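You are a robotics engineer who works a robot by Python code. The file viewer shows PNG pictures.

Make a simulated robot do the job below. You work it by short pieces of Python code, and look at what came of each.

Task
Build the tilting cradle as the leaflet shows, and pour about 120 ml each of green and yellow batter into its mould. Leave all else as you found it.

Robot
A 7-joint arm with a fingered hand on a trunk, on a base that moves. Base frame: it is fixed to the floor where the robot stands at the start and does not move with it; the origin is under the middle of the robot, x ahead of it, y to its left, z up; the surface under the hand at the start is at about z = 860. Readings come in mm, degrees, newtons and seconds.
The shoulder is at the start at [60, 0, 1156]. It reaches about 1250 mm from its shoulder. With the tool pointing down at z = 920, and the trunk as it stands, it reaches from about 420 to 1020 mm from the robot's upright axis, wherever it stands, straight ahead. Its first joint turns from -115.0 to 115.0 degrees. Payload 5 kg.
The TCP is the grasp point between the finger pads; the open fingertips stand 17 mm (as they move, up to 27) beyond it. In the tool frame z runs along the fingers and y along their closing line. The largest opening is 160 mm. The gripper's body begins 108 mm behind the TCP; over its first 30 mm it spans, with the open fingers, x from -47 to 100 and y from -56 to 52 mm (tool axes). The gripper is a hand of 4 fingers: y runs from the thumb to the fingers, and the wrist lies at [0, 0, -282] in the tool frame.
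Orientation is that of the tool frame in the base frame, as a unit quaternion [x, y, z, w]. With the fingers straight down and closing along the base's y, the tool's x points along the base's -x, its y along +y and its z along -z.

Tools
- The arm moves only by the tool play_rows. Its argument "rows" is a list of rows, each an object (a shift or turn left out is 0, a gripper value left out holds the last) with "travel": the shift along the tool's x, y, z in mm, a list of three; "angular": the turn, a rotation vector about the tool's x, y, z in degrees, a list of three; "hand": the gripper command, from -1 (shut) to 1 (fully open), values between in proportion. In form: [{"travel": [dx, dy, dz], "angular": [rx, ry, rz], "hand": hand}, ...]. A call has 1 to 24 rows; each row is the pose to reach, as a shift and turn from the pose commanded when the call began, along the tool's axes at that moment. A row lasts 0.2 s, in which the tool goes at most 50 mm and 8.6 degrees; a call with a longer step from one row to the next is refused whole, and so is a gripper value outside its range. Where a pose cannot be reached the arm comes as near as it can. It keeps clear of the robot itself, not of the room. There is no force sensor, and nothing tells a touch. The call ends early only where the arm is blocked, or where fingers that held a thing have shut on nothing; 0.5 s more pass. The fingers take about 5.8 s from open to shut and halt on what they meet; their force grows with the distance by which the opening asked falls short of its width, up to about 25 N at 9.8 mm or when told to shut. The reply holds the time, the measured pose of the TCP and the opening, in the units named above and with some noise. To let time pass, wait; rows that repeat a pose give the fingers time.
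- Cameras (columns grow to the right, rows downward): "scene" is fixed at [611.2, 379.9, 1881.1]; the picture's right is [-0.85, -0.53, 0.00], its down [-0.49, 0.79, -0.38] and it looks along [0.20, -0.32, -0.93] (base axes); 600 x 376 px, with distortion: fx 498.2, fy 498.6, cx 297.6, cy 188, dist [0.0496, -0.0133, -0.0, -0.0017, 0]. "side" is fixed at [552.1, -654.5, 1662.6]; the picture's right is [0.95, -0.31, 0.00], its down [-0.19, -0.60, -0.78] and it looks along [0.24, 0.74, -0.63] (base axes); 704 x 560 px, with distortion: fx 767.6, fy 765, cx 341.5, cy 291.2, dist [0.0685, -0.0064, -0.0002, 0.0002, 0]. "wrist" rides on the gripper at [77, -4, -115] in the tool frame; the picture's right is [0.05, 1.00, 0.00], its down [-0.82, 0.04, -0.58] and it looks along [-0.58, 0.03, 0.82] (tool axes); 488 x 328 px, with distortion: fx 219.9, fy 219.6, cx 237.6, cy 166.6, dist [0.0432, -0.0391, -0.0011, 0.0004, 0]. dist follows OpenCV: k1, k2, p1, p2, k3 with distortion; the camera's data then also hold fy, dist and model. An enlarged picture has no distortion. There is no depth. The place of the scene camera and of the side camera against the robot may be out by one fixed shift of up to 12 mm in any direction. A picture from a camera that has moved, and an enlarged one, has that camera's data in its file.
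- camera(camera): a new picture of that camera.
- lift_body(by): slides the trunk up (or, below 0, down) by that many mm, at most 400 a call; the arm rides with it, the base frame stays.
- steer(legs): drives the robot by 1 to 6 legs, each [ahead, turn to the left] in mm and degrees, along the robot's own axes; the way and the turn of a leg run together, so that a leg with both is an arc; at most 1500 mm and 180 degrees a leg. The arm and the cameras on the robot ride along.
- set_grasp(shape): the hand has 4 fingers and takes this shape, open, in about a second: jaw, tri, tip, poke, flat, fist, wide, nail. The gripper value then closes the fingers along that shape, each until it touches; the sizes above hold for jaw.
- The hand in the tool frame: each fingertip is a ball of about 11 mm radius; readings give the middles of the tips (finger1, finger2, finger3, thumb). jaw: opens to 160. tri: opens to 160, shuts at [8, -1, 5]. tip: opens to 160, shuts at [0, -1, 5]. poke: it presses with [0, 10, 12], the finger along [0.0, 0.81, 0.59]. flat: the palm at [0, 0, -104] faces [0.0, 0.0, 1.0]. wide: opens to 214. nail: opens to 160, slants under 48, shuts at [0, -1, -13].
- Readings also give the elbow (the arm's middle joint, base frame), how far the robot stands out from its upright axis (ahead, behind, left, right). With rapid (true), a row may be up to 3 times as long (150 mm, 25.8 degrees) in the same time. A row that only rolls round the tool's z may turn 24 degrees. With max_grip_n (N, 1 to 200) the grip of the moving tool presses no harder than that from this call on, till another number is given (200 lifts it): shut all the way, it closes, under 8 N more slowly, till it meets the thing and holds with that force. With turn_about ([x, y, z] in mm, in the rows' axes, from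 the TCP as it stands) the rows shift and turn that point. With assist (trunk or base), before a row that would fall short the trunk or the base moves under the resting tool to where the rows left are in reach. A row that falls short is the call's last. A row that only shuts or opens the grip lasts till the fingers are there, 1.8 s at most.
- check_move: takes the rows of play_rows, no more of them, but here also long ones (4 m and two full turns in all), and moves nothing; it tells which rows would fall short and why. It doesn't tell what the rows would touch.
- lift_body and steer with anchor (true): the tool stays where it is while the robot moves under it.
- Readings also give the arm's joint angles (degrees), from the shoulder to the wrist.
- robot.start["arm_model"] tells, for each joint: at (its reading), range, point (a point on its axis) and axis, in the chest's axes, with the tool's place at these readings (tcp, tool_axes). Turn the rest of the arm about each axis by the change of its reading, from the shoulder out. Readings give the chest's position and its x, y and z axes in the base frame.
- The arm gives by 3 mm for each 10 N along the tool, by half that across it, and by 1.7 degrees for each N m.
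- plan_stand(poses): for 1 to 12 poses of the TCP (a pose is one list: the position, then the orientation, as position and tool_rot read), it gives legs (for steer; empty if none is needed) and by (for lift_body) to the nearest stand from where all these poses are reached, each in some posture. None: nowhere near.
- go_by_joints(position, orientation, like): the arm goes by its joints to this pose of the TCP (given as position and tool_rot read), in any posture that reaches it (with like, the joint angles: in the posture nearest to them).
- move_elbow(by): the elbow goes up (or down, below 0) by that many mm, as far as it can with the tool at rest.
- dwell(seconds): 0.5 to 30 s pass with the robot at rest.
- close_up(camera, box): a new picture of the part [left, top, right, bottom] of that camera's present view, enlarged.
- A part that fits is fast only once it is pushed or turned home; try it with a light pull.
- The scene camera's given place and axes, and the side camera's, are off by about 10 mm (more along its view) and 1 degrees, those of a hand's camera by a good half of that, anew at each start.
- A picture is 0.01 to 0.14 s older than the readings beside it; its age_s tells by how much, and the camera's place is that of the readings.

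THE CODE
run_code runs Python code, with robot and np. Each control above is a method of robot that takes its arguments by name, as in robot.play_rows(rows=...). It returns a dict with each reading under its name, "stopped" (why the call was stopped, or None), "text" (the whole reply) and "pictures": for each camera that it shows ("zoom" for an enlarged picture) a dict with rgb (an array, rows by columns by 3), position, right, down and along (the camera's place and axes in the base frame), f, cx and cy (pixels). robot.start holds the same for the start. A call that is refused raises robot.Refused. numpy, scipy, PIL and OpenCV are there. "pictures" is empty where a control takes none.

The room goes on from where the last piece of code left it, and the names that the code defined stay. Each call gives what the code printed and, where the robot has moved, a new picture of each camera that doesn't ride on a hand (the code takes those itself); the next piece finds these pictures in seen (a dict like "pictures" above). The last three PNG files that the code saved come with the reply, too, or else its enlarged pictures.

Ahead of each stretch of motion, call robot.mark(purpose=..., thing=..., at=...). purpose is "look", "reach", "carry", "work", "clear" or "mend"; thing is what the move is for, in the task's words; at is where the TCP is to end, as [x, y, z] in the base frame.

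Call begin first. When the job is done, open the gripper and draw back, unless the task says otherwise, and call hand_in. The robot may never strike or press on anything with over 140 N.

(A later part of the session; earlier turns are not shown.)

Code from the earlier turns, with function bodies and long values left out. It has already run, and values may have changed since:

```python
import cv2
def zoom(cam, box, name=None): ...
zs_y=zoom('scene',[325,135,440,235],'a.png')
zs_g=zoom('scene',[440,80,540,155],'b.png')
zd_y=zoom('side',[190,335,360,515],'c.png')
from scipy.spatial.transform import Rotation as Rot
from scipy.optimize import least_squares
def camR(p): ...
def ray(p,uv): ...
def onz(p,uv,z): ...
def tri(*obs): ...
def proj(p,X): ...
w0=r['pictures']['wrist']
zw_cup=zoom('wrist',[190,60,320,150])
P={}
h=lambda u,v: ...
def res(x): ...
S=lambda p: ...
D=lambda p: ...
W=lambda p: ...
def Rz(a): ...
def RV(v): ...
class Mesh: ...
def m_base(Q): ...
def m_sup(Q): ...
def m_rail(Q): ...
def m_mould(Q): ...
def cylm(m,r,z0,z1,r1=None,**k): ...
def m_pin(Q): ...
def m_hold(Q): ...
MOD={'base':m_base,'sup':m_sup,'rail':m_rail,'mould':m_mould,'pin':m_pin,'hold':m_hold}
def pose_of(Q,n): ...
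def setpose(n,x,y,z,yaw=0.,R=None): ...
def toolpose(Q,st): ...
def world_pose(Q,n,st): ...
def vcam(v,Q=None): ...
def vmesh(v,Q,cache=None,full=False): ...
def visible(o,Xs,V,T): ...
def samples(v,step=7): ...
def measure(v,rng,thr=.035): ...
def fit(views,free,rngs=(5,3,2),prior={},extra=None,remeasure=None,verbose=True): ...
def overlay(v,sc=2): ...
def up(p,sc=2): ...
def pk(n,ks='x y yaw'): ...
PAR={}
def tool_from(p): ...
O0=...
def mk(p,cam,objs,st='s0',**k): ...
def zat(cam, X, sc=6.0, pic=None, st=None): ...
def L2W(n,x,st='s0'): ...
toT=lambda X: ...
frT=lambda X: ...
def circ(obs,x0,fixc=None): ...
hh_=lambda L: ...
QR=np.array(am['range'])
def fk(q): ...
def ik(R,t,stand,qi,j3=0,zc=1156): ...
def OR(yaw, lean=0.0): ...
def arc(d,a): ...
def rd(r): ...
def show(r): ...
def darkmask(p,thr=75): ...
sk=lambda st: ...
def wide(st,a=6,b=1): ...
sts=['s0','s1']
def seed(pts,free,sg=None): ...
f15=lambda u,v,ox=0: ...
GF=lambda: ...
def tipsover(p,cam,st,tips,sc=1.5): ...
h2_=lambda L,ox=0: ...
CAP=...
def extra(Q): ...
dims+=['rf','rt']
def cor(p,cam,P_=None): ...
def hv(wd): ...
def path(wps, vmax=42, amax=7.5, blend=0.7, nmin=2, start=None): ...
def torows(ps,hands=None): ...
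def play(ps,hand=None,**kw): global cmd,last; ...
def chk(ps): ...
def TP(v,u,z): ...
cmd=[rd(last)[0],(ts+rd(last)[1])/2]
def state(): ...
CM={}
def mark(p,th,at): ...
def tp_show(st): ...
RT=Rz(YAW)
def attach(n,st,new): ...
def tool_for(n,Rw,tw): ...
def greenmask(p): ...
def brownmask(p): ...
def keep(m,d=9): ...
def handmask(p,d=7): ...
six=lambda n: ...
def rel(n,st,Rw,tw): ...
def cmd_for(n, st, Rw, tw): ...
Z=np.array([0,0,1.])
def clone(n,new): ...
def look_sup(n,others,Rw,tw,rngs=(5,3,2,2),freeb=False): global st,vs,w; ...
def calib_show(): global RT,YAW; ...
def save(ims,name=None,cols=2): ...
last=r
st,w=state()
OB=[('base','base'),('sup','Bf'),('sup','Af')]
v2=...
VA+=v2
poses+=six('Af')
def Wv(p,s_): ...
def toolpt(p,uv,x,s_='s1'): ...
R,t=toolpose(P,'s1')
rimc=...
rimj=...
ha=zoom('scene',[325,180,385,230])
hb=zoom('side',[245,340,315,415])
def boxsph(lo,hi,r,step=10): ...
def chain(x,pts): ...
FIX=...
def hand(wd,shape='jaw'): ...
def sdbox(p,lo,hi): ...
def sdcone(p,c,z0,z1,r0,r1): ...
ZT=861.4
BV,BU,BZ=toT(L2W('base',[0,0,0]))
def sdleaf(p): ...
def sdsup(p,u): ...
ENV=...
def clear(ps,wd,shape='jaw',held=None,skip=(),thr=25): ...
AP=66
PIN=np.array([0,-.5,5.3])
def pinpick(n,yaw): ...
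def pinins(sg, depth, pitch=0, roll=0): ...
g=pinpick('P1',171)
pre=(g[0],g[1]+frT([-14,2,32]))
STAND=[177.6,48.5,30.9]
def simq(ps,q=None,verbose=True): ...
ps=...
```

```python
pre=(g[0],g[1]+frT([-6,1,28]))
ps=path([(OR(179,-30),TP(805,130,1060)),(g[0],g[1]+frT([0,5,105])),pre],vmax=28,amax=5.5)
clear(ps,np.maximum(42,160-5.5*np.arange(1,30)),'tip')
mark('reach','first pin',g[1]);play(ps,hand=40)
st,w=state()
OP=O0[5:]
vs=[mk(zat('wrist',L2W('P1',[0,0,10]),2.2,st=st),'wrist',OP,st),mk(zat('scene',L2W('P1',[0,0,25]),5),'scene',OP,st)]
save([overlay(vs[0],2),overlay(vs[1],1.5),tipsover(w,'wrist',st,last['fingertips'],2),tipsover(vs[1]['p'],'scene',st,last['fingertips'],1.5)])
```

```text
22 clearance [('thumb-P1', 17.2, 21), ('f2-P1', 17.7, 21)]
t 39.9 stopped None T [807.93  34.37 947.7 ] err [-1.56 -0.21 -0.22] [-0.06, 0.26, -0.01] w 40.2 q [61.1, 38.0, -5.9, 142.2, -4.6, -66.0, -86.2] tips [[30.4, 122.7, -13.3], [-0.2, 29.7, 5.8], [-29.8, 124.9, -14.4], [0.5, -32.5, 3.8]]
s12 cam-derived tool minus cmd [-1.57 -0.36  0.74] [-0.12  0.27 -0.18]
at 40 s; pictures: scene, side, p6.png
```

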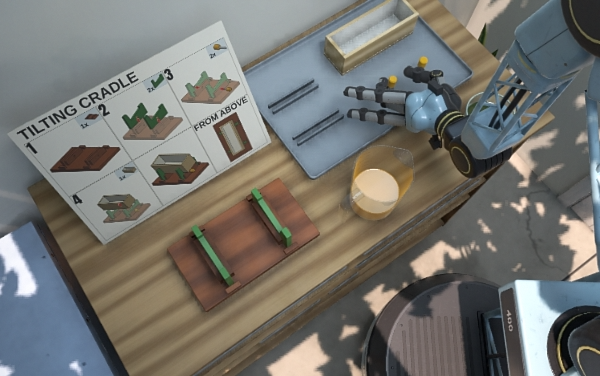

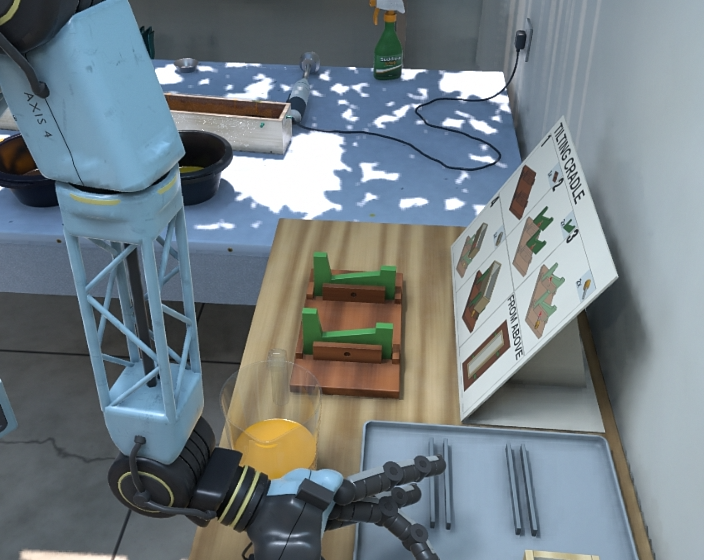

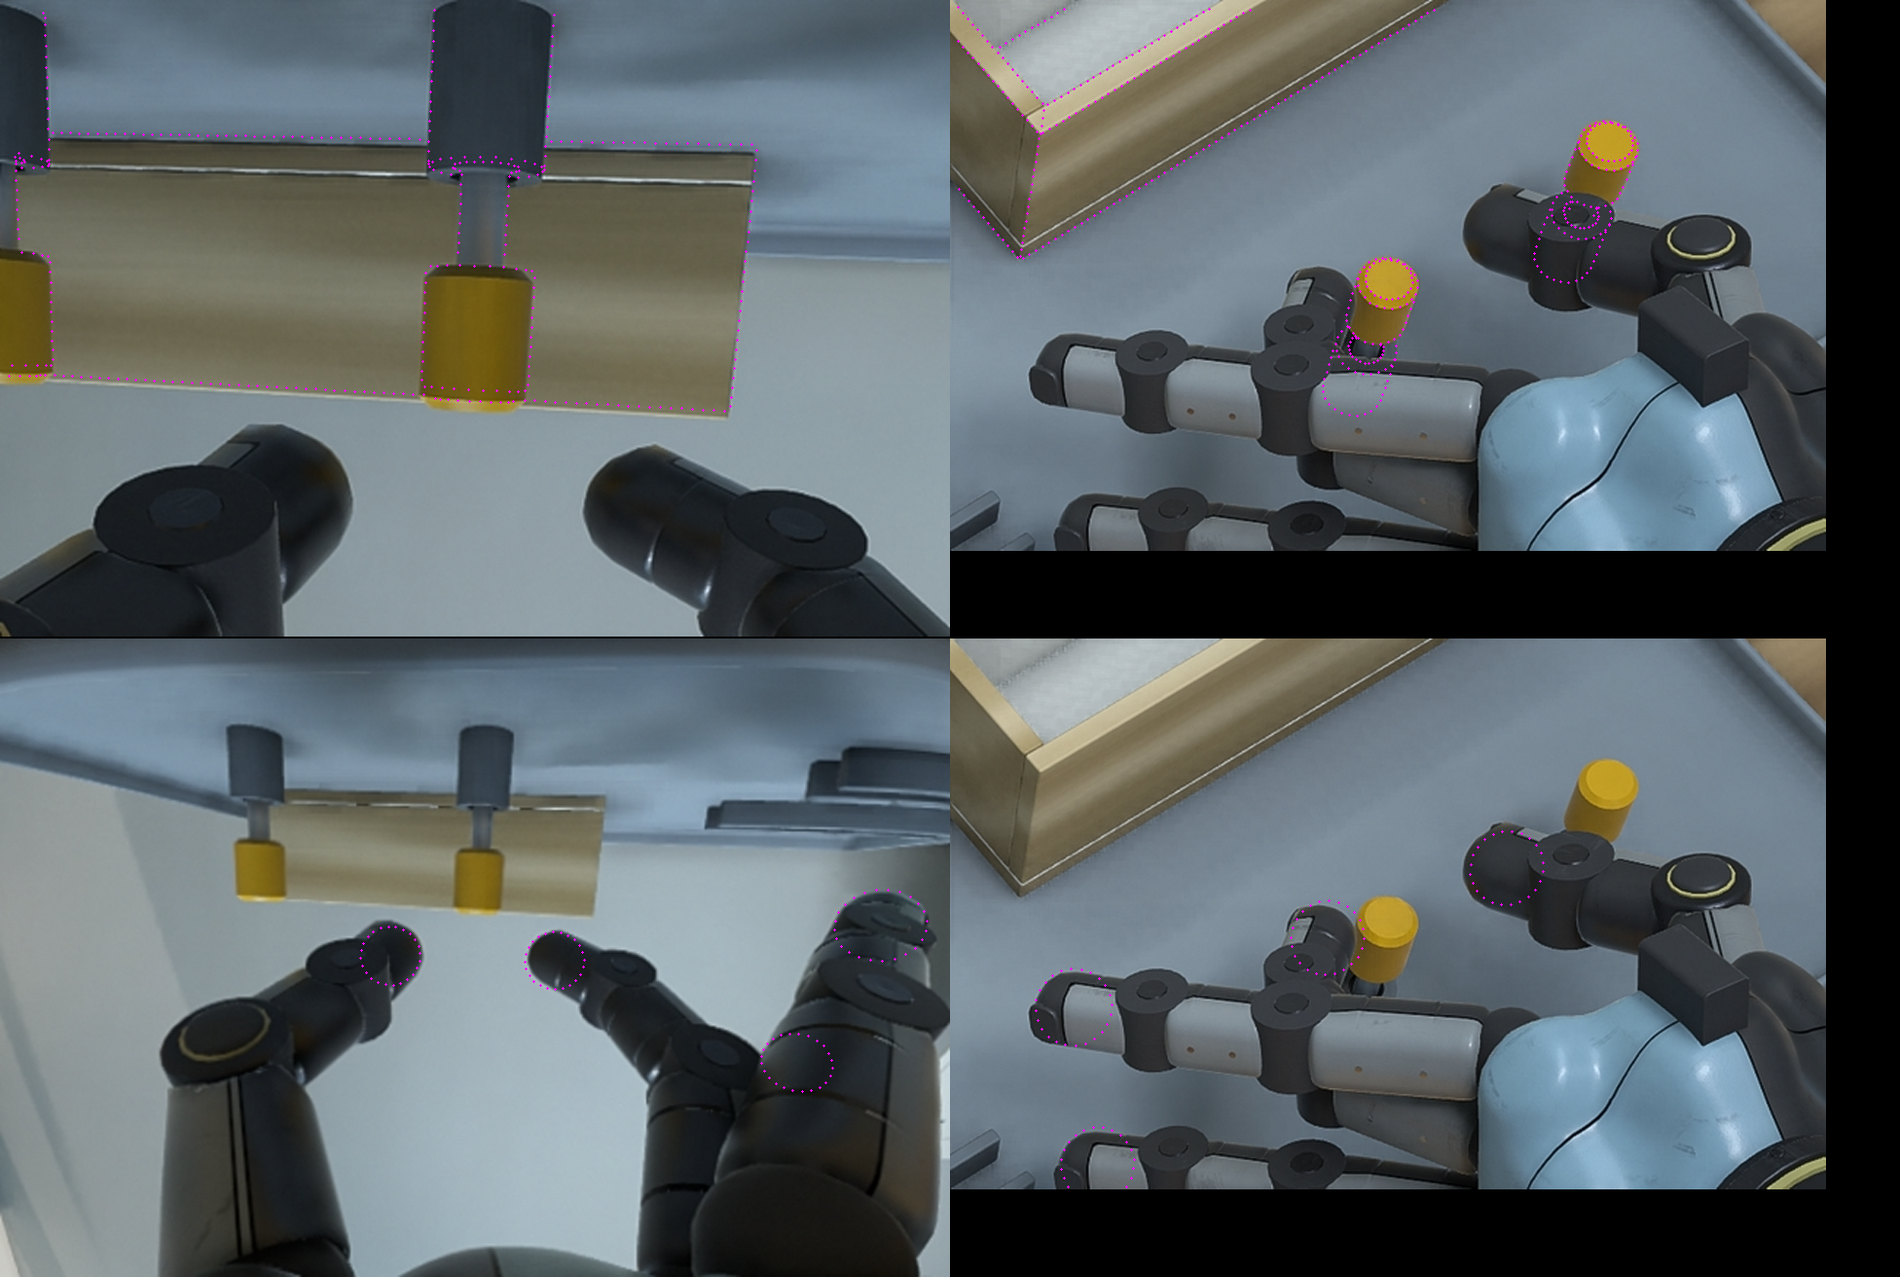

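```python
def m_pin(Q):
    m=Mesh();c=Q['pc'];R_=Q['pR'];r_=Q['pr']
    cylm(m,R_,c,Q['pH']-c);cylm(m,R_,Q['pH']-c,Q['pH'],R_-c,ea=False);cylm(m,R_-c,0,c,R_,eb=False)
    cylm(m,r_,-Q['pL']+Q['pt'],0,eb=False,ea=False);cylm(m,r_-Q['ptr'],-Q['pL'],-Q['pL']+Q['pt'],r_,eb=False)
    return m
MOD['pin']=m_pin;P.update(pt=2,ptr=1.5)
v=vs[0];v['mask']=np.zeros((327,488),bool);v['mask'][216:]=True
v3=mk(zoom('wrist',[105,35,325,145]),'wrist',OP,st);v3['mask']=np.zeros((327,488),bool);v3['mask'][285:]=True
P[st+':2']=-1.3
fit([v,v3],sk(st),rngs=(3,2,2),prior=wide(st,2,.3))
for vv in VA:
    if any(k=='pin' for k,n in vv['objs']): measure(vv,2)
VA+=[v,v3];sts.append(st);dims.append('pc')
fit(VA,GF(),rngs=(2,),extra=extra,remeasure=[],verbose=False,prior=wide(st,1.2,.2))
fit(VA,GF(),rngs=(2,2),extra=extra,remeasure=[v,v3],verbose=False);calib_show()
print({k:round(P[k],2) for k in 'pR pH pc pr oH oR zpin ztray'.split()})
save([overlay(v,2),overlay(v3,2)])
```

```text
views [(295, 0.2), (378, 0.19)]
s12:0=-0.20(0.16); s12:1=0.61(0.12); s12:2=-1.64(0.06); s12:3=-0.18(0.05); s12:4=-0.01(0.05); s12:5=-0.05(0.08)
scene0=-1.60; scene1=-11.80; scene2=-3.18; scene3=-0.96; scene4=0.30; scene5=-0.67; side0=1.16; side1=9.62; side2=-1.04; side3=0.94; side4=0.31; side5=-0.11; wrist0=-4.51; wrist1=-3.33; wrist2=-20.75; wrist3=0.32; wrist4=-0.21; wrist5=0.16; scenef=-0.20; sidef=-0.03; wristf=-0.21
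s0 [-0.52  0.52 -0.25  0.06  0.11  0.03]
s1 [-0.62 -0.15 -0.55  0.01 -0.04 -0.08]
s2 [ 0.52 -0.68 -0.05 -0.03 -0.01  0.08]
s4 [-0.31  0.48  0.92 -0.02  0.03 -0.03]
s7 [-0.01  0.56 -0.02  0.01  0.01  0.02]
s8 [ 0.59 -0.58  0.59  0.02 -0.05 -0.03]
s11 [ 0.24 -0.33  0.31  0.01 -0.04 -0.06]
s12 [ 0.12  0.27 -0.93 -0.09  0.01 -0.01]
base [710.19 508.49 877.93]
A [840.49 222.03 865.1 ]
M [960.38 -18.17 865.1 ]
P1 [820.19  31.81 905.1 ]
P2 [820.07 -58.35 905.1 ]
tool by vision [941.39 250.47 966.33] minus cmd [-0.08  0.81 -0.83] [0.26 0.05 0.04]
tool by vision [738.16 580.04 961.71] minus cmd [ 0.81  1.59 -0.12] [0.17 0.07 0.29]
tool by vision [840.86 194.56 950.49] minus cmd [ 0.41 -0.16 -0.63] [0.12 0.11 0.22]
tool by vision [737.05 438.42 960.14] minus cmd [ 0.24  1.24 -0.91] [ 0.19  0.13 -0.03]
tool by vision [ 751.41  404.6  1035.23] minus cmd [-0.9   0.16  0.23] [0.25 0.07 0.03]
tool by vision [807.94  34.1  947.72] minus cmd [-1.56 -0.06 -0.2 ] [-0.21  0.25 -0.19]
{'pR': 9.34, 'pH': 23.87, 'pc': 1.9, 'pr': 3.97, 'oH': 25.02, 'oR': 9.81, 'zpin': 905.1, 'ztray': 865.1}
at 40 s; pictures: p7.png
```

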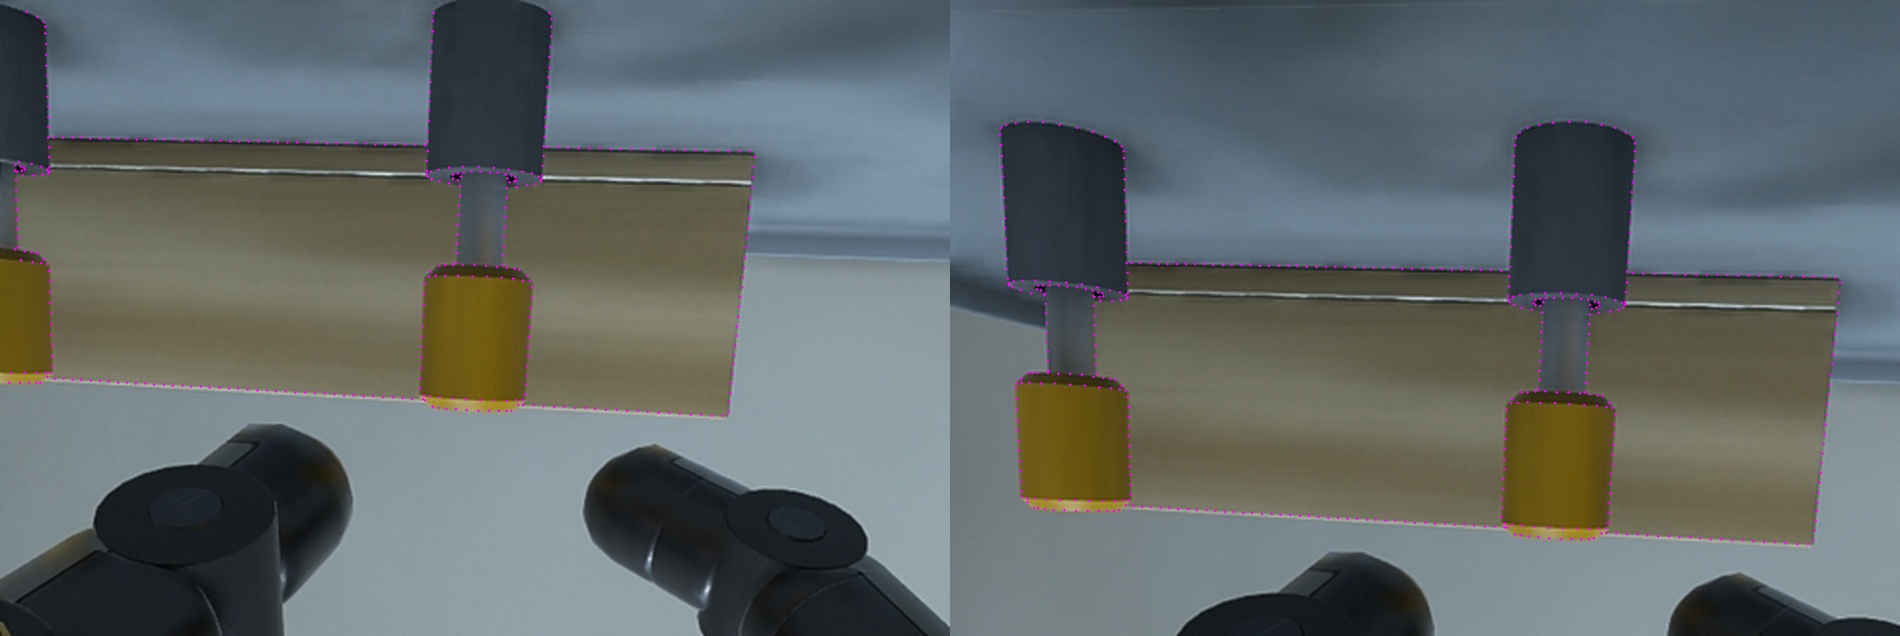

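```python
PIN=np.array([0,-.2,5.1])
def pinpick(n,yaw):
    R=OR(yaw,-AP);return R,L2W(n,[0,0,14])-R@PIN
def cmd_tool(st,R,t):
    Rv,tv=toolpose(P,st);Rc,tc=CM[st];return Rc@Rv.T@R,t+tc-tv
g=cmd_tool(st,*pinpick('P1',171))
ps=path([g],vmax=16)
r=play(ps+[ps[-1]],hand=[29]*len(ps)+[0],max_grip_n=20)
assert 13<r['gripper_width']<20
mark('carry','first pin',pinins(1,40)[1])
play(path([(cmd[0],cmd[1]+Z*55)],vmax=25))
st,w=state()
Rp,tp=pinpick('P1',171);PAR['Ph']='tool';setpose('Ph',*(Rp.T@(L2W('P1',[0,0,0])-tp)),0.,Rp.T@RT@Rz(171))
OP=[('pin','Ph')];c_=L2W('Ph',[0,0,-10],st)
vs=[mk(zat('wrist',c_,2.4,st=st),'wrist',OP,st),mk(zat('scene',c_,6),'scene',OP,st),mk(zat('side',c_,6),'side',OP,st)]
save([overlay(vs[0],2),overlay(vs[1],1.5),overlay(vs[2],1.2)])
```

```text
t 42.4 stopped None T [815.72  33.51 920.8 ] err [-1.47  0.72 -0.58] [0.09, 0.23, -0.31] w 15.8 q [61.1, 42.2, -5.9, 140.3, -4.5, -68.6, -85.6] tips [[29.4, 111.1, -3.9], [-0.2, 17.1, 5.0], [-30.0, 112.7, -4.7], [-0.2, -19.0, 2.9]]
t 43.6 stopped None T [814.76  31.92 975.5 ] err [-2.43 -0.87 -0.88] [0.1, 0.2, 0.13] w 15.8 q [61.5, 34.0, -6.0, 142.0, -6.0, -62.2, -85.6] tips [[30.3, 95.5, 3.9], [-0.2, 17.1, 5.0], [-30.0, 94.7, 4.3], [-0.2, -19.0, 2.9]]
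s13 cam-derived tool minus cmd [-1.46  0.05  0.2 ] [0.07 0.13 0.13]
at 44 s; pictures: scene, side, p8.png
```

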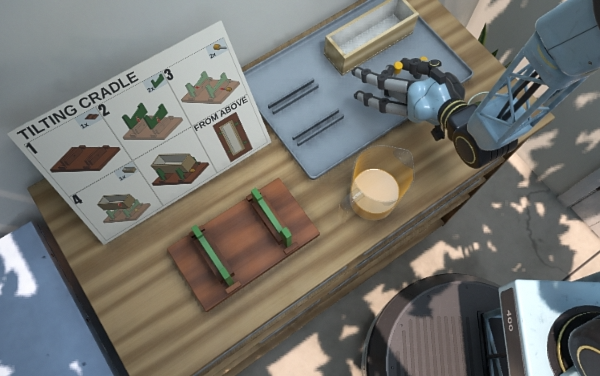

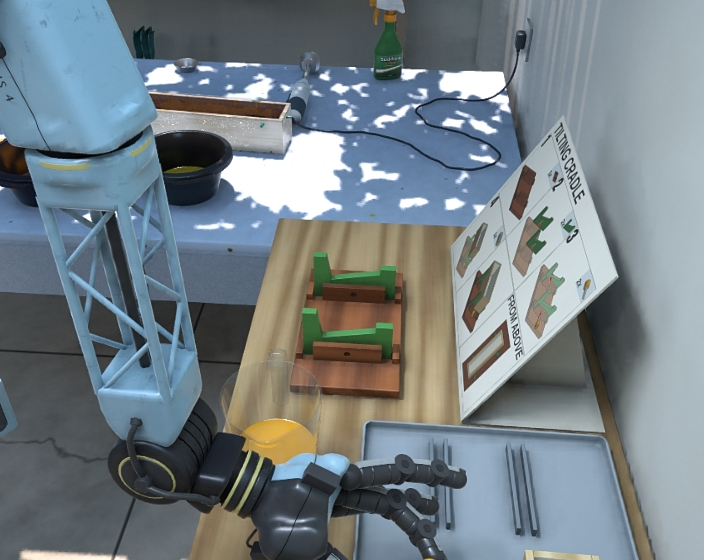

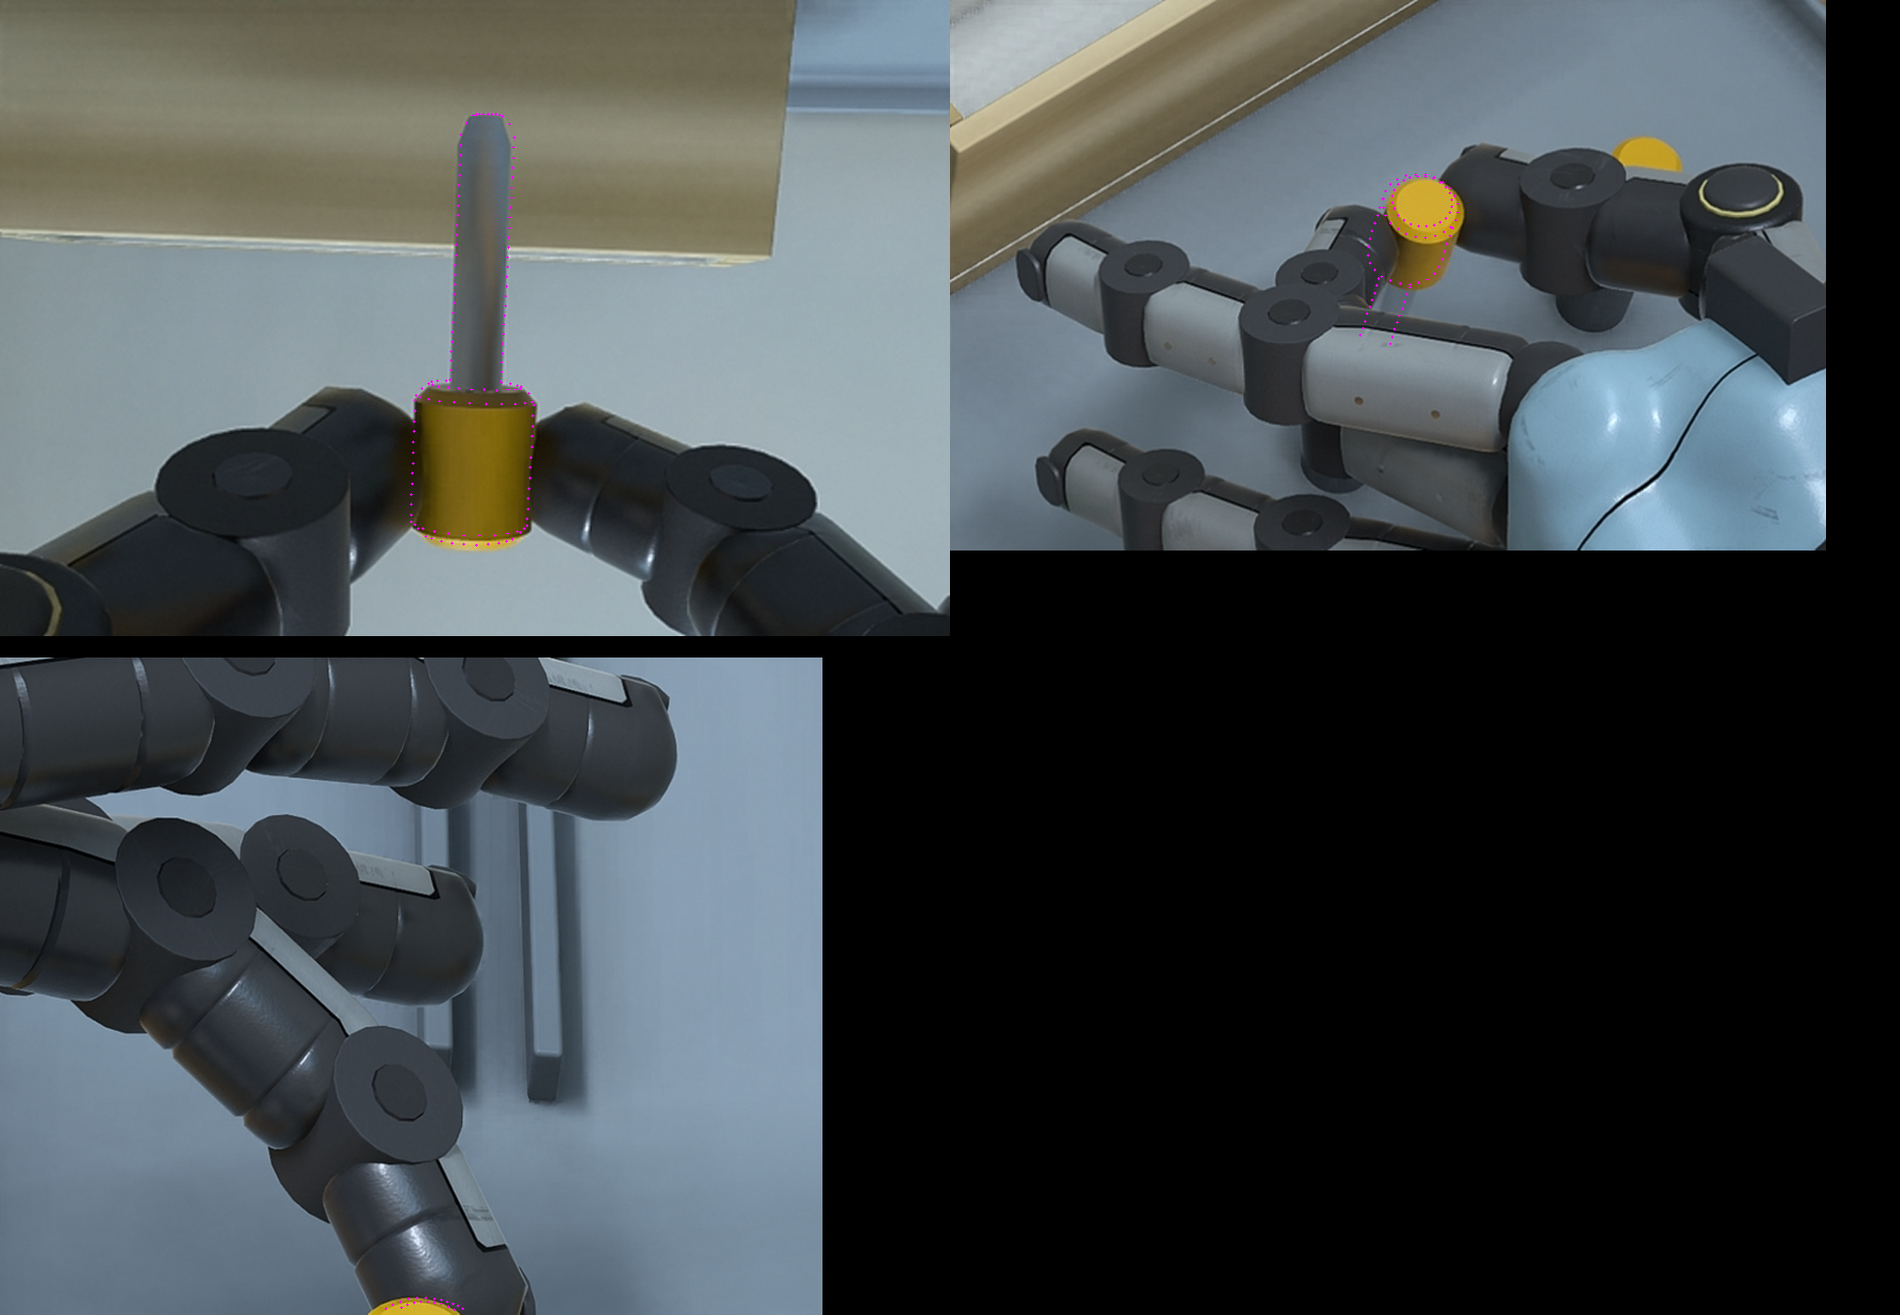

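```python
def polymask(p,polys,keepin=True):
    m=np.zeros(p['rgb'].shape[:2],np.uint8)
    for q in polys: cv2.fillPoly(m,[np.array(q,np.int32)],1)
    return (m==0) if keepin else (m>0)
def yellowmask(p):
    a=p['rgb'].astype(float);return (a[...,0]>a[...,2]*2.1+8)&(a[...,1]>a[...,2]*1.7+5)
P.update(pt=5,ptr=1.8)
vs[1]['mask']=keep(yellowmask(vs[1]['p']),7)&polymask(vs[1]['p'],[[(290,195),(325,195),(318,212),(285,209)]])
five=lambda n:pk(n,'x y z rx ry')
P['Ph.ry']=3.;P['Ph.z']-=1;P['Ph.x']-=.6
fit(vs[:2],five('Ph')+sk(st)[:3]+['pt','ptr','pL'],rngs=(5,4,3,2,2),prior={'pL':(39.9,.1)})
def pinrep(n):
    R,t=pose_of(P,n);d=-R[:,2];print('pin dir in tool',d,'angle',round(np.degrees(np.arctan2(d[0],d[2])),2),'side',round(np.degrees(np.arcsin(d[1])),2),'head mid',t-14*d,'tip',t+P['pL']*d)
pinrep('Ph');save([overlay(vs[0],2),overlay(vs[1],1.5)])
def pinpose(sg,depth,pitch=0,roll=0,dv=0,dz=0):
    Rb,tb=pose_of(P,'base');d=Rb@np.array([0,-sg,0.]);tip=L2W('base',[dv,sg*(P['bs']+P['wo']),14.5+dz])+d*depth
    R=RV(np.cross(Z,d)*pitch)@RV(d*roll)@np.array([Z,np.cross(-d,Z),-d]).T
    return R,tip+R[:,2]*P['pL']
def pinsph(n):
    R,t=pose_of(P,n);return np.array([[*(t+R[:,2]*z_),r_] for z_,r_ in[(-36,4),(-28,4),(-20,4),(-12,4),(-4,4),(8,9.4),(16,9.4)]])
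_hand=hand
def hand(wd,shape='jaw'):
    H=_hand(wd,shape)
    if shape=='tip2': o=_hand(167);H['f1']=o['f1'];H['f3']=o['f3']
    return H
ENV.pop('P1');BV,BU,BZ=toT(L2W('base',[0,0,0]))
hov=tool_for('Ph',*pinpose(1,-22,dz=16));print(toT(hov[1]),RT.T@hov[0])
ps=path([(OR(178,-55),TP(815,60,1060)),(OR(186,-25),TP(800,200,1070)),(OR(235,0),TP(750,540,1040)),(hov[0],hov[1]+frT([0,0,95])),hov],vmax=42,amax=7.5)
clear(ps,16,'tip2',pinsph('Ph'));simq(ps);chk(ps)
```

```text
views [(110, 0.17), (62, 0.35)]
Ph.x=13.24(0.26); Ph.y=-0.24(0.12); Ph.z=8.89(0.41); Ph.rx=0.77(0.29); Ph.ry=0.05(0.68); s13:0=-0.28(0.43); s13:1=-0.15(0.41); s13:2=0.09(0.52); pt=3.93(1.62); ptr=1.53(0.65); pL=39.90(0.10)
pin dir in tool [ 0.91 -0.01  0.41] angle 65.95 side -0.77 head mid [ 0.46 -0.05  3.19] tip [49.67 -0.78 25.15]
[710.16 672.78 911.15] [[-0.01 -1.   -0.01]
 [-0.91  0.01 -0.41]
 [ 0.41 -0.   -0.91]]
24 clearance [('f3-table', 21.0, 23), ('held-supF', 22.2, 23), ('thumb-plate', 24.1, 23), ('f2-plate', 24.5, 23)]
[[  62   23   -5  141  -12  -45  -84    0]
 [  62   14    0  136  -20  -18  -77    0]
 [  72   13   19  129  -18    7  -78    0]
 [  69   15   25  122  -16   22  -81    0]
 [  63   18   28  118  -18   30  -83    0]
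 [  57   23   31  112  -20   39  -86    0]
 [  50   30   34  103  -22   49  -90    0]
 [  43   37   35   94  -26   60  -94    0]
 [  34   43   35   86  -31   71  -99    0]
 [  26   49   34   77  -36   81 -106    0]
 [  22   55   33   73  -39   83 -108    0]
 [  21   58   32   74  -40   80 -107    0]] max step [ 6.  8. 11.  5.  5. 14.  4.]
24 every row is in reach
fingertips at the last pose, as now bent (base frame): [[815.0, 359.0, 919.0], [898.0, 353.0, 906.0], [837.0, 409.0, 895.0], [931.0, 339.0, 908.0]]
at 44 s; pictures: scene, side, p9.png
```

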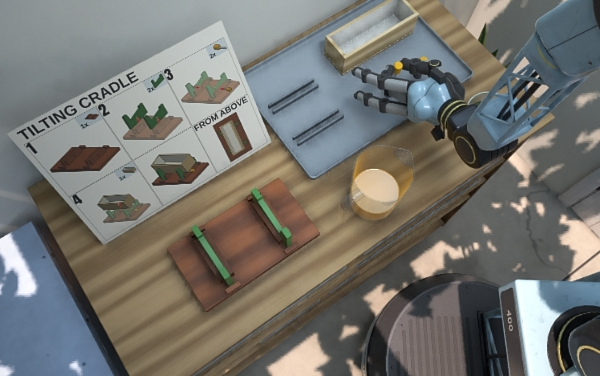

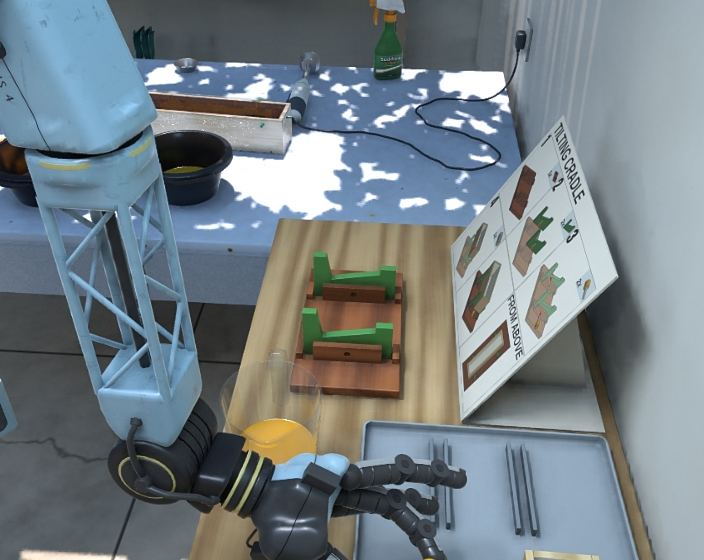

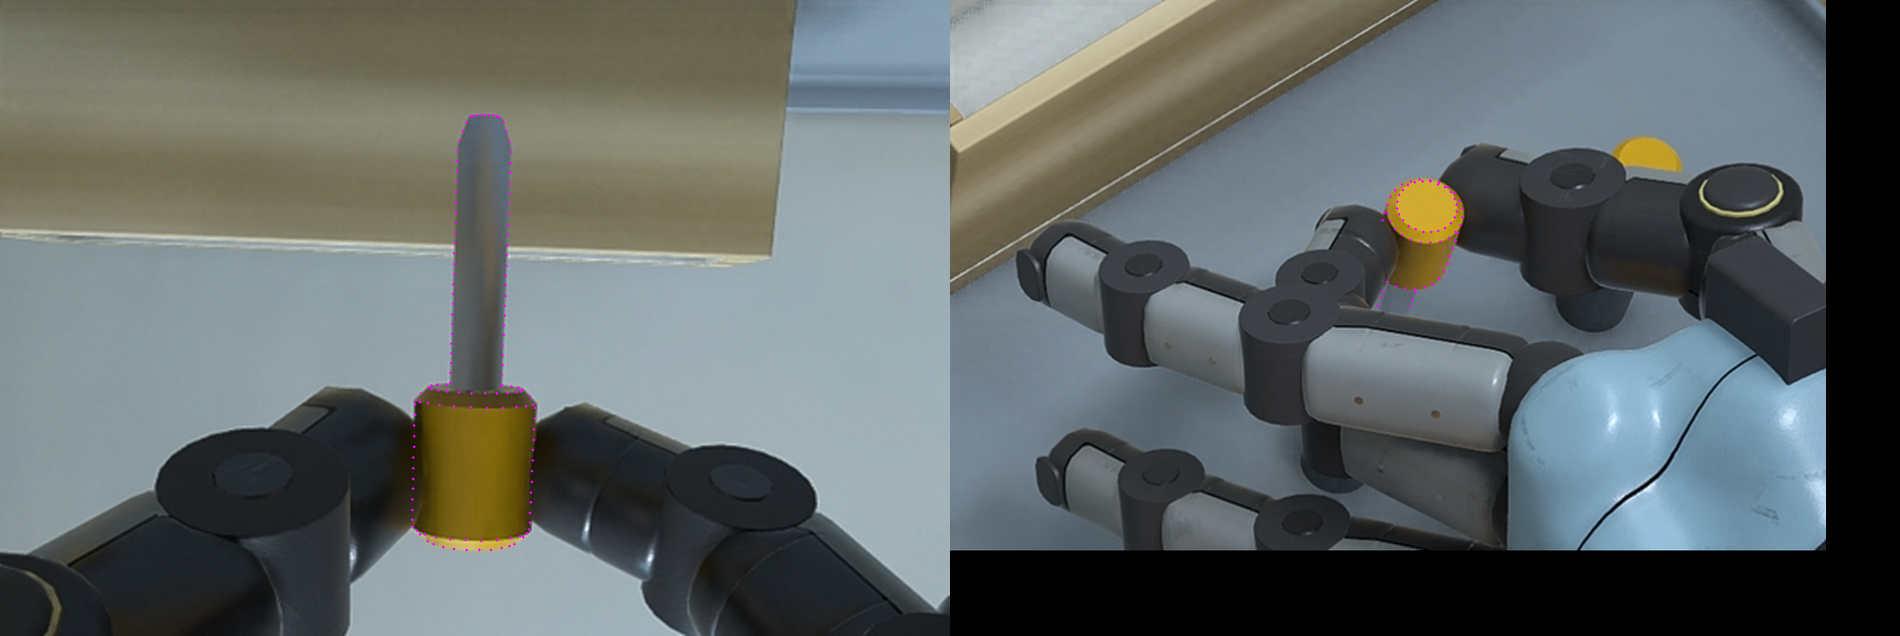

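```python
play(ps)
def hm2(p,v):
    # hand mask, but keep a band round the pin
    m=handmask(p);n=[n for k,n in v['objs'] if k=='pin'][-1];c=vcam(v)
    a,b=proj(c,L2W(n,[[0,0,-42],[0,0,-3]],v['st']));wd=c['f']*15/np.linalg.norm(L2W(n,[0,0,-20],v['st'])-c['position'])
    k=np.zeros(m.shape,np.uint8);cv2.line(k,tuple(int(x) for x in a),tuple(int(x) for x in b),1,int(wd))
    return m&~(k>0)&keep(yellowmask(p),5)
def look_pin(n,sg,use=(0,1,2),rngs=(5,3,2,2),prior=None):
    global st,w,vs
    st,w=state();ob=OB+[('pin',n)];c_=L2W(n,[0,0,-20],st)
    vs=[mk(zoom('wrist',[130,10,370,200]),'wrist',ob,st),mk(zat('side',c_,6),'side',ob,st),mk(zat('scene',c_,5),'scene',ob,st)]
    for v in vs: v['mask']=hm2(v['p'],v)
    pr=wide(st,2,.3);pr.update({k:(P[k],1.5) for k in five(n)})
    fit([vs[i] for i in use],five(n)+sk(st),rngs=rngs,prior=pr);tp_show(st);pinrel(n,sg);pinrep(n)
    save([overlay(vs[0],2),overlay(vs[1],1.2),overlay(vs[2],1.5),up(w,2)])
def pinrel(n,sg):
    Rb,tb=pose_of(P,'base');q=(L2W(n,[[0,0,-P['pL']],[0,0,0]],st)-tb)@Rb
    print('tip: side %.2f depth %.2f height %.2f | head: side %.2f gap %.2f height %.2f'%(q[0,0],P['bs']+P['wo']-sg*q[0,1],q[0,2],q[1,0],sg*q[1,1]-P['bs']-P['wo'],q[1,2]))
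clone('Ph','Ph2');look_pin('Ph2',1,use=(0,))
```

```text
t 49.1 stopped None T [708.92 672.09 910.  ] err [-1.24 -0.68 -1.15] [-0.1, -0.24, -0.29] w 15.8 q [24.0, 59.5, 36.6, 73.9, -44.2, 81.6, -104.6] tips [[29.4, 96.1, 4.9], [-0.2, 17.1, 5.0], [-30.0, 94.7, 4.3], [-0.2, -19.0, 2.9]]
s14 cam-derived tool minus cmd [-0.03 -0.21 -0.33] [ 0.07 -0.15 -0.35]
views [(425, 0.31)]
Ph2.x=13.24(0.43); Ph2.y=-0.17(0.21); Ph2.z=9.05(0.70); Ph2.rx=0.44(0.55); Ph2.ry=0.17(1.14); s14:0=1.10(0.27); s14:1=0.62(0.15); s14:2=-0.06(0.32); s14:3=-0.09(0.18); s14:4=0.06(0.20); s14:5=0.10(0.11)
tool by vision [710.9  673.57 910.76] minus cmd [ 0.74  0.79 -0.39] [-0.04 -0.13 -0.25]
tip: side 0.20 depth -22.73 height 29.92 | head: side 0.61 gap 62.62 height 29.98
pin dir in tool [ 0.91 -0.01  0.41] angle 65.83 side -0.44 head mid [ 0.47 -0.06  3.32] tip [49.64 -0.48 25.38]
at 49 s; pictures: scene, side, p10.png
```

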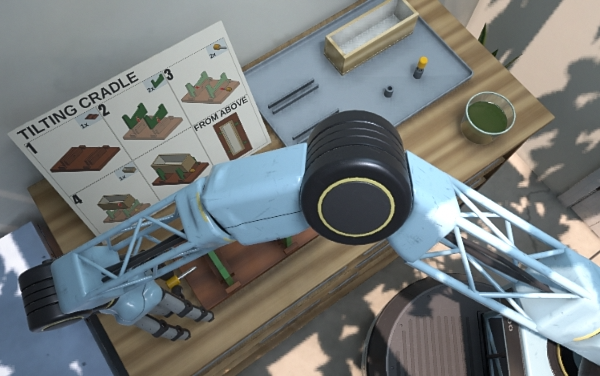

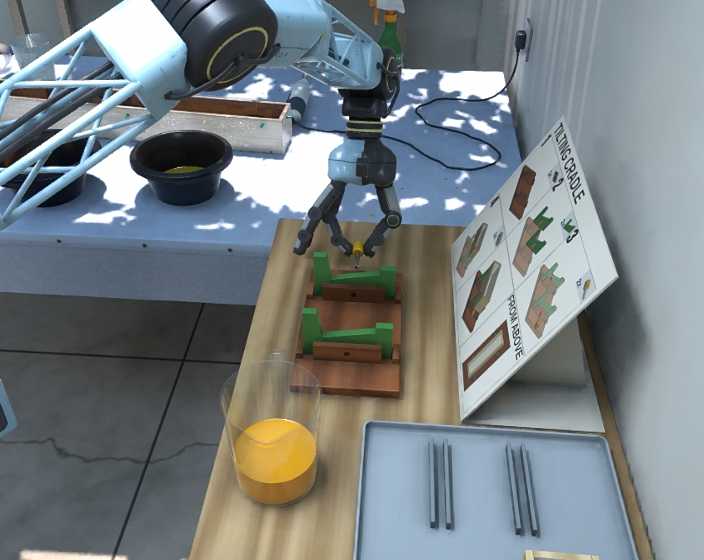

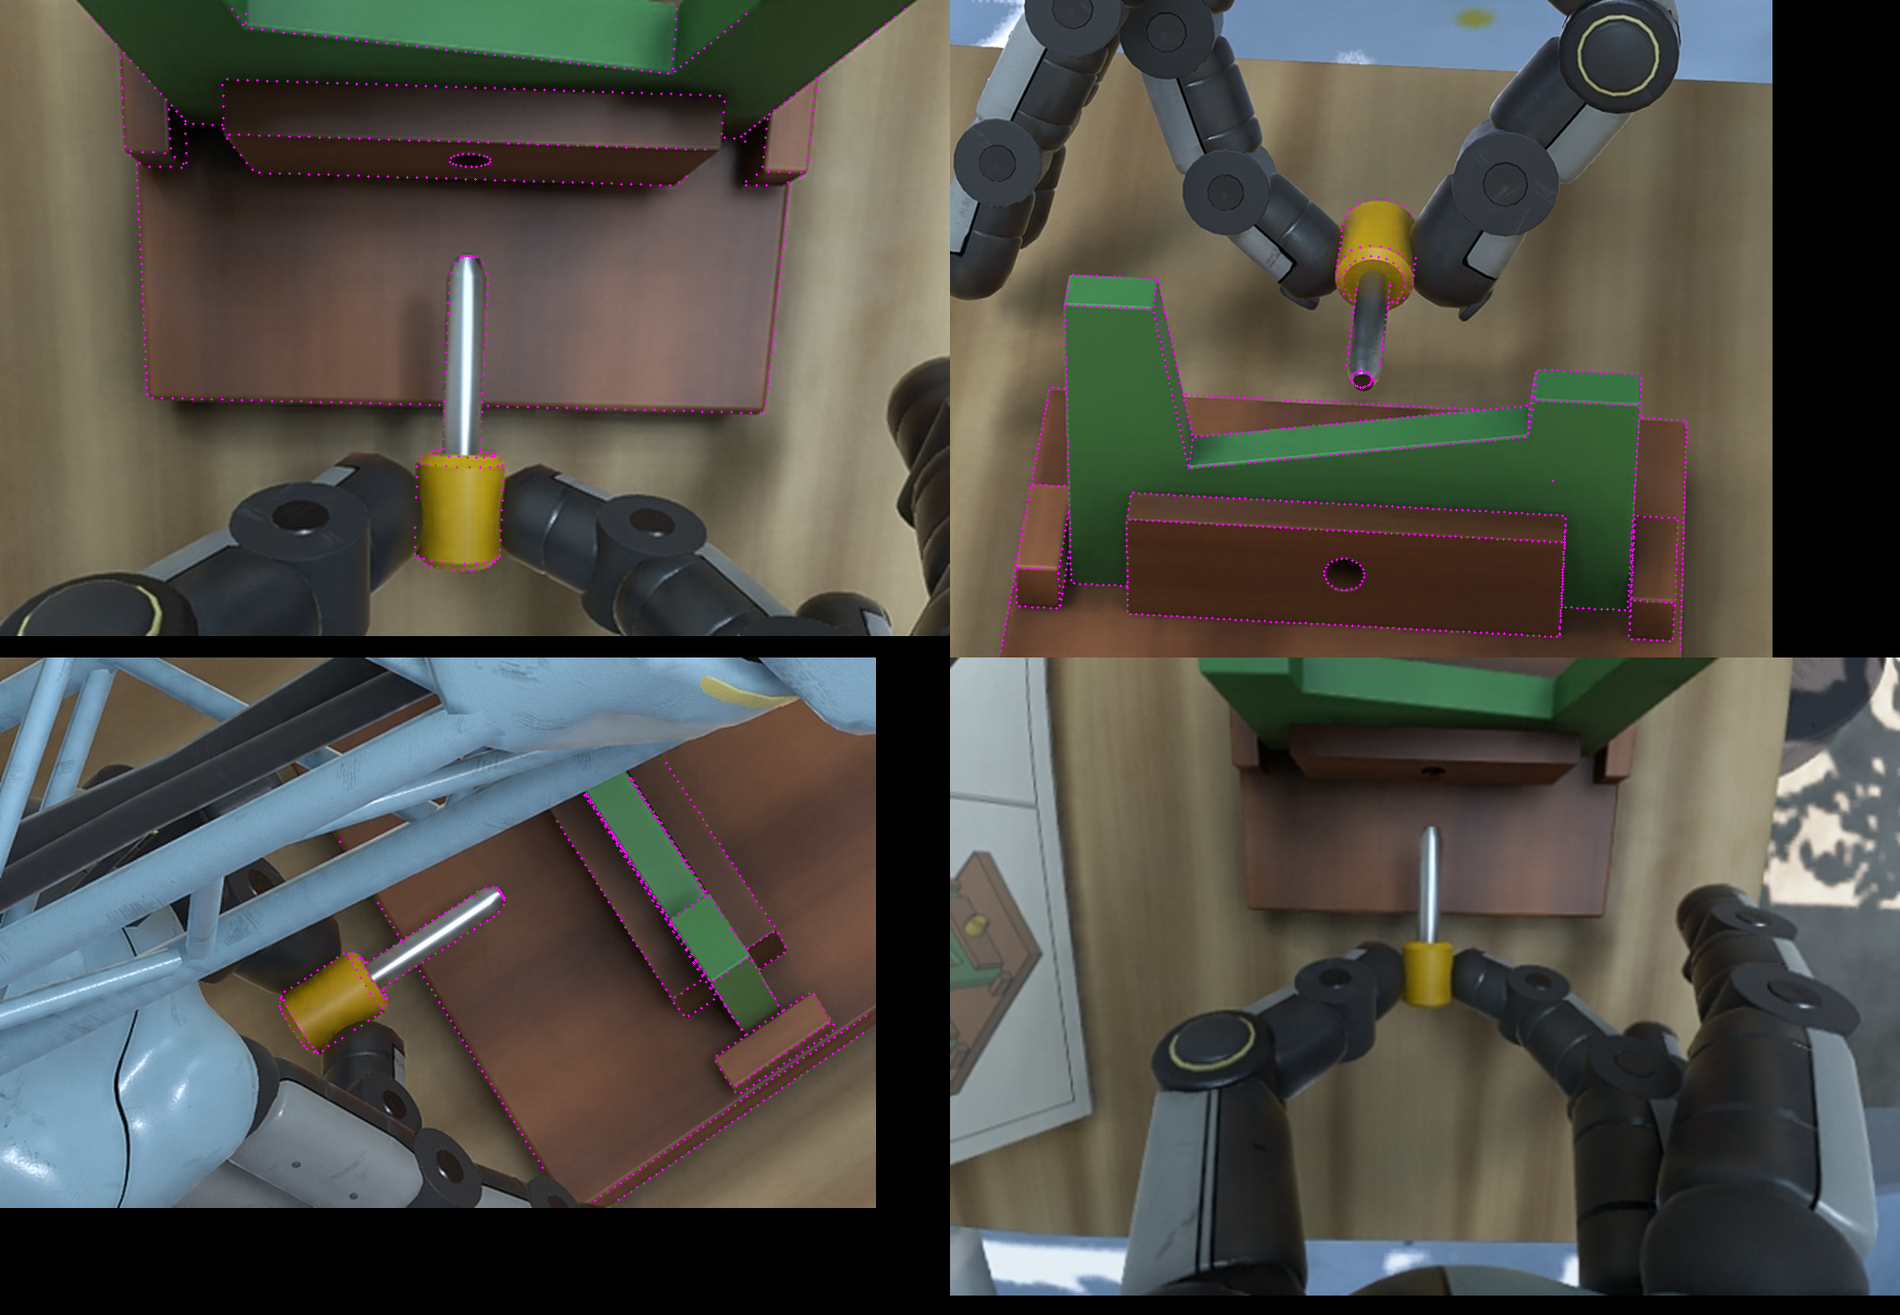

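```python
fit(vs,five('Ph2')+sk(st)+['hh','hr'],rngs=(2,2),prior=wide(st,2,.3));pinrel('Ph2',1)
cf=lambda n,*a,**k:cmd_for(n,st,*pinpose(*a,**k))
mark('work','first pin',cf('Ph2',1,40)[1])
ps=[cf('Ph2',1,d,pitch=1.2,dv=.3,dz=dz) for d,dz in[(-20,11),(-15,4),(-9,.8),(-4,.1),(1,.1),(6,.1),(11,.1),(14,.1)]]
play(ps)
clone('Ph2','Ph3');look_pin('Ph3',1)
```

```text
views [(421, 0.34), (785, 0.34), (457, 0.33)]
Ph2.x=12.84(0.18); Ph2.y=-0.13(0.17); Ph2.z=9.70(0.28); Ph2.rx=0.91(0.23); Ph2.ry=0.45(0.35); s14:0=1.15(0.18); s14:1=0.56(0.11); s14:2=-0.17(0.29); s14:3=-0.09(0.17); s14:4=0.10(0.17); s14:5=0.08(0.09); hh=15.17(0.19); hr=4.51(0.13)
tip: side 0.52 depth -22.80 height 28.87 | head: side 0.62 gap 62.69 height 29.11
t 51.0 stopped None T [708.74 635.93 898.1 ] err [-1.06  0.02  0.4 ] [0.0, 0.11, 0.02] w 15.8 q [27.3, 57.5, 36.4, 80.3, -44.6, 77.1, -104.5] tips [[29.4, 96.1, 4.9], [-0.2, 17.1, 5.0], [-30.0, 94.7, 4.3], [-0.2, -19.0, 2.9]]
s15 cam-derived tool minus cmd [-0.03  0.71 -0.12] [0.   0.05 0.1 ]
views [(485, 0.43), (776, 0.33), (450, 0.32)]
Ph3.x=12.81(0.20); Ph3.y=-0.11(0.13); Ph3.z=9.81(0.26); Ph3.rx=1.11(0.42); Ph3.ry=0.88(0.70); s15:0=1.21(0.12); s15:1=0.89(0.07); s15:2=0.91(0.20); s15:3=-0.00(0.12); s15:4=0.03(0.14); s15:5=-0.08(0.07)
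tool by vision [710.56 637.9  898.48] minus cmd [0.75 1.99 0.78] [-0.01  0.07  0.02]
tip: side 0.64 depth 12.77 height 15.43 | head: side 0.29 gap 27.10 height 16.59
pin dir in tool [ 0.91 -0.02  0.42] angle 65.12 side -1.11 head mid [0.11 0.17 3.92] tip [49.   -0.88 26.59]
at 51 s; pictures: scene, side, p11.png
```

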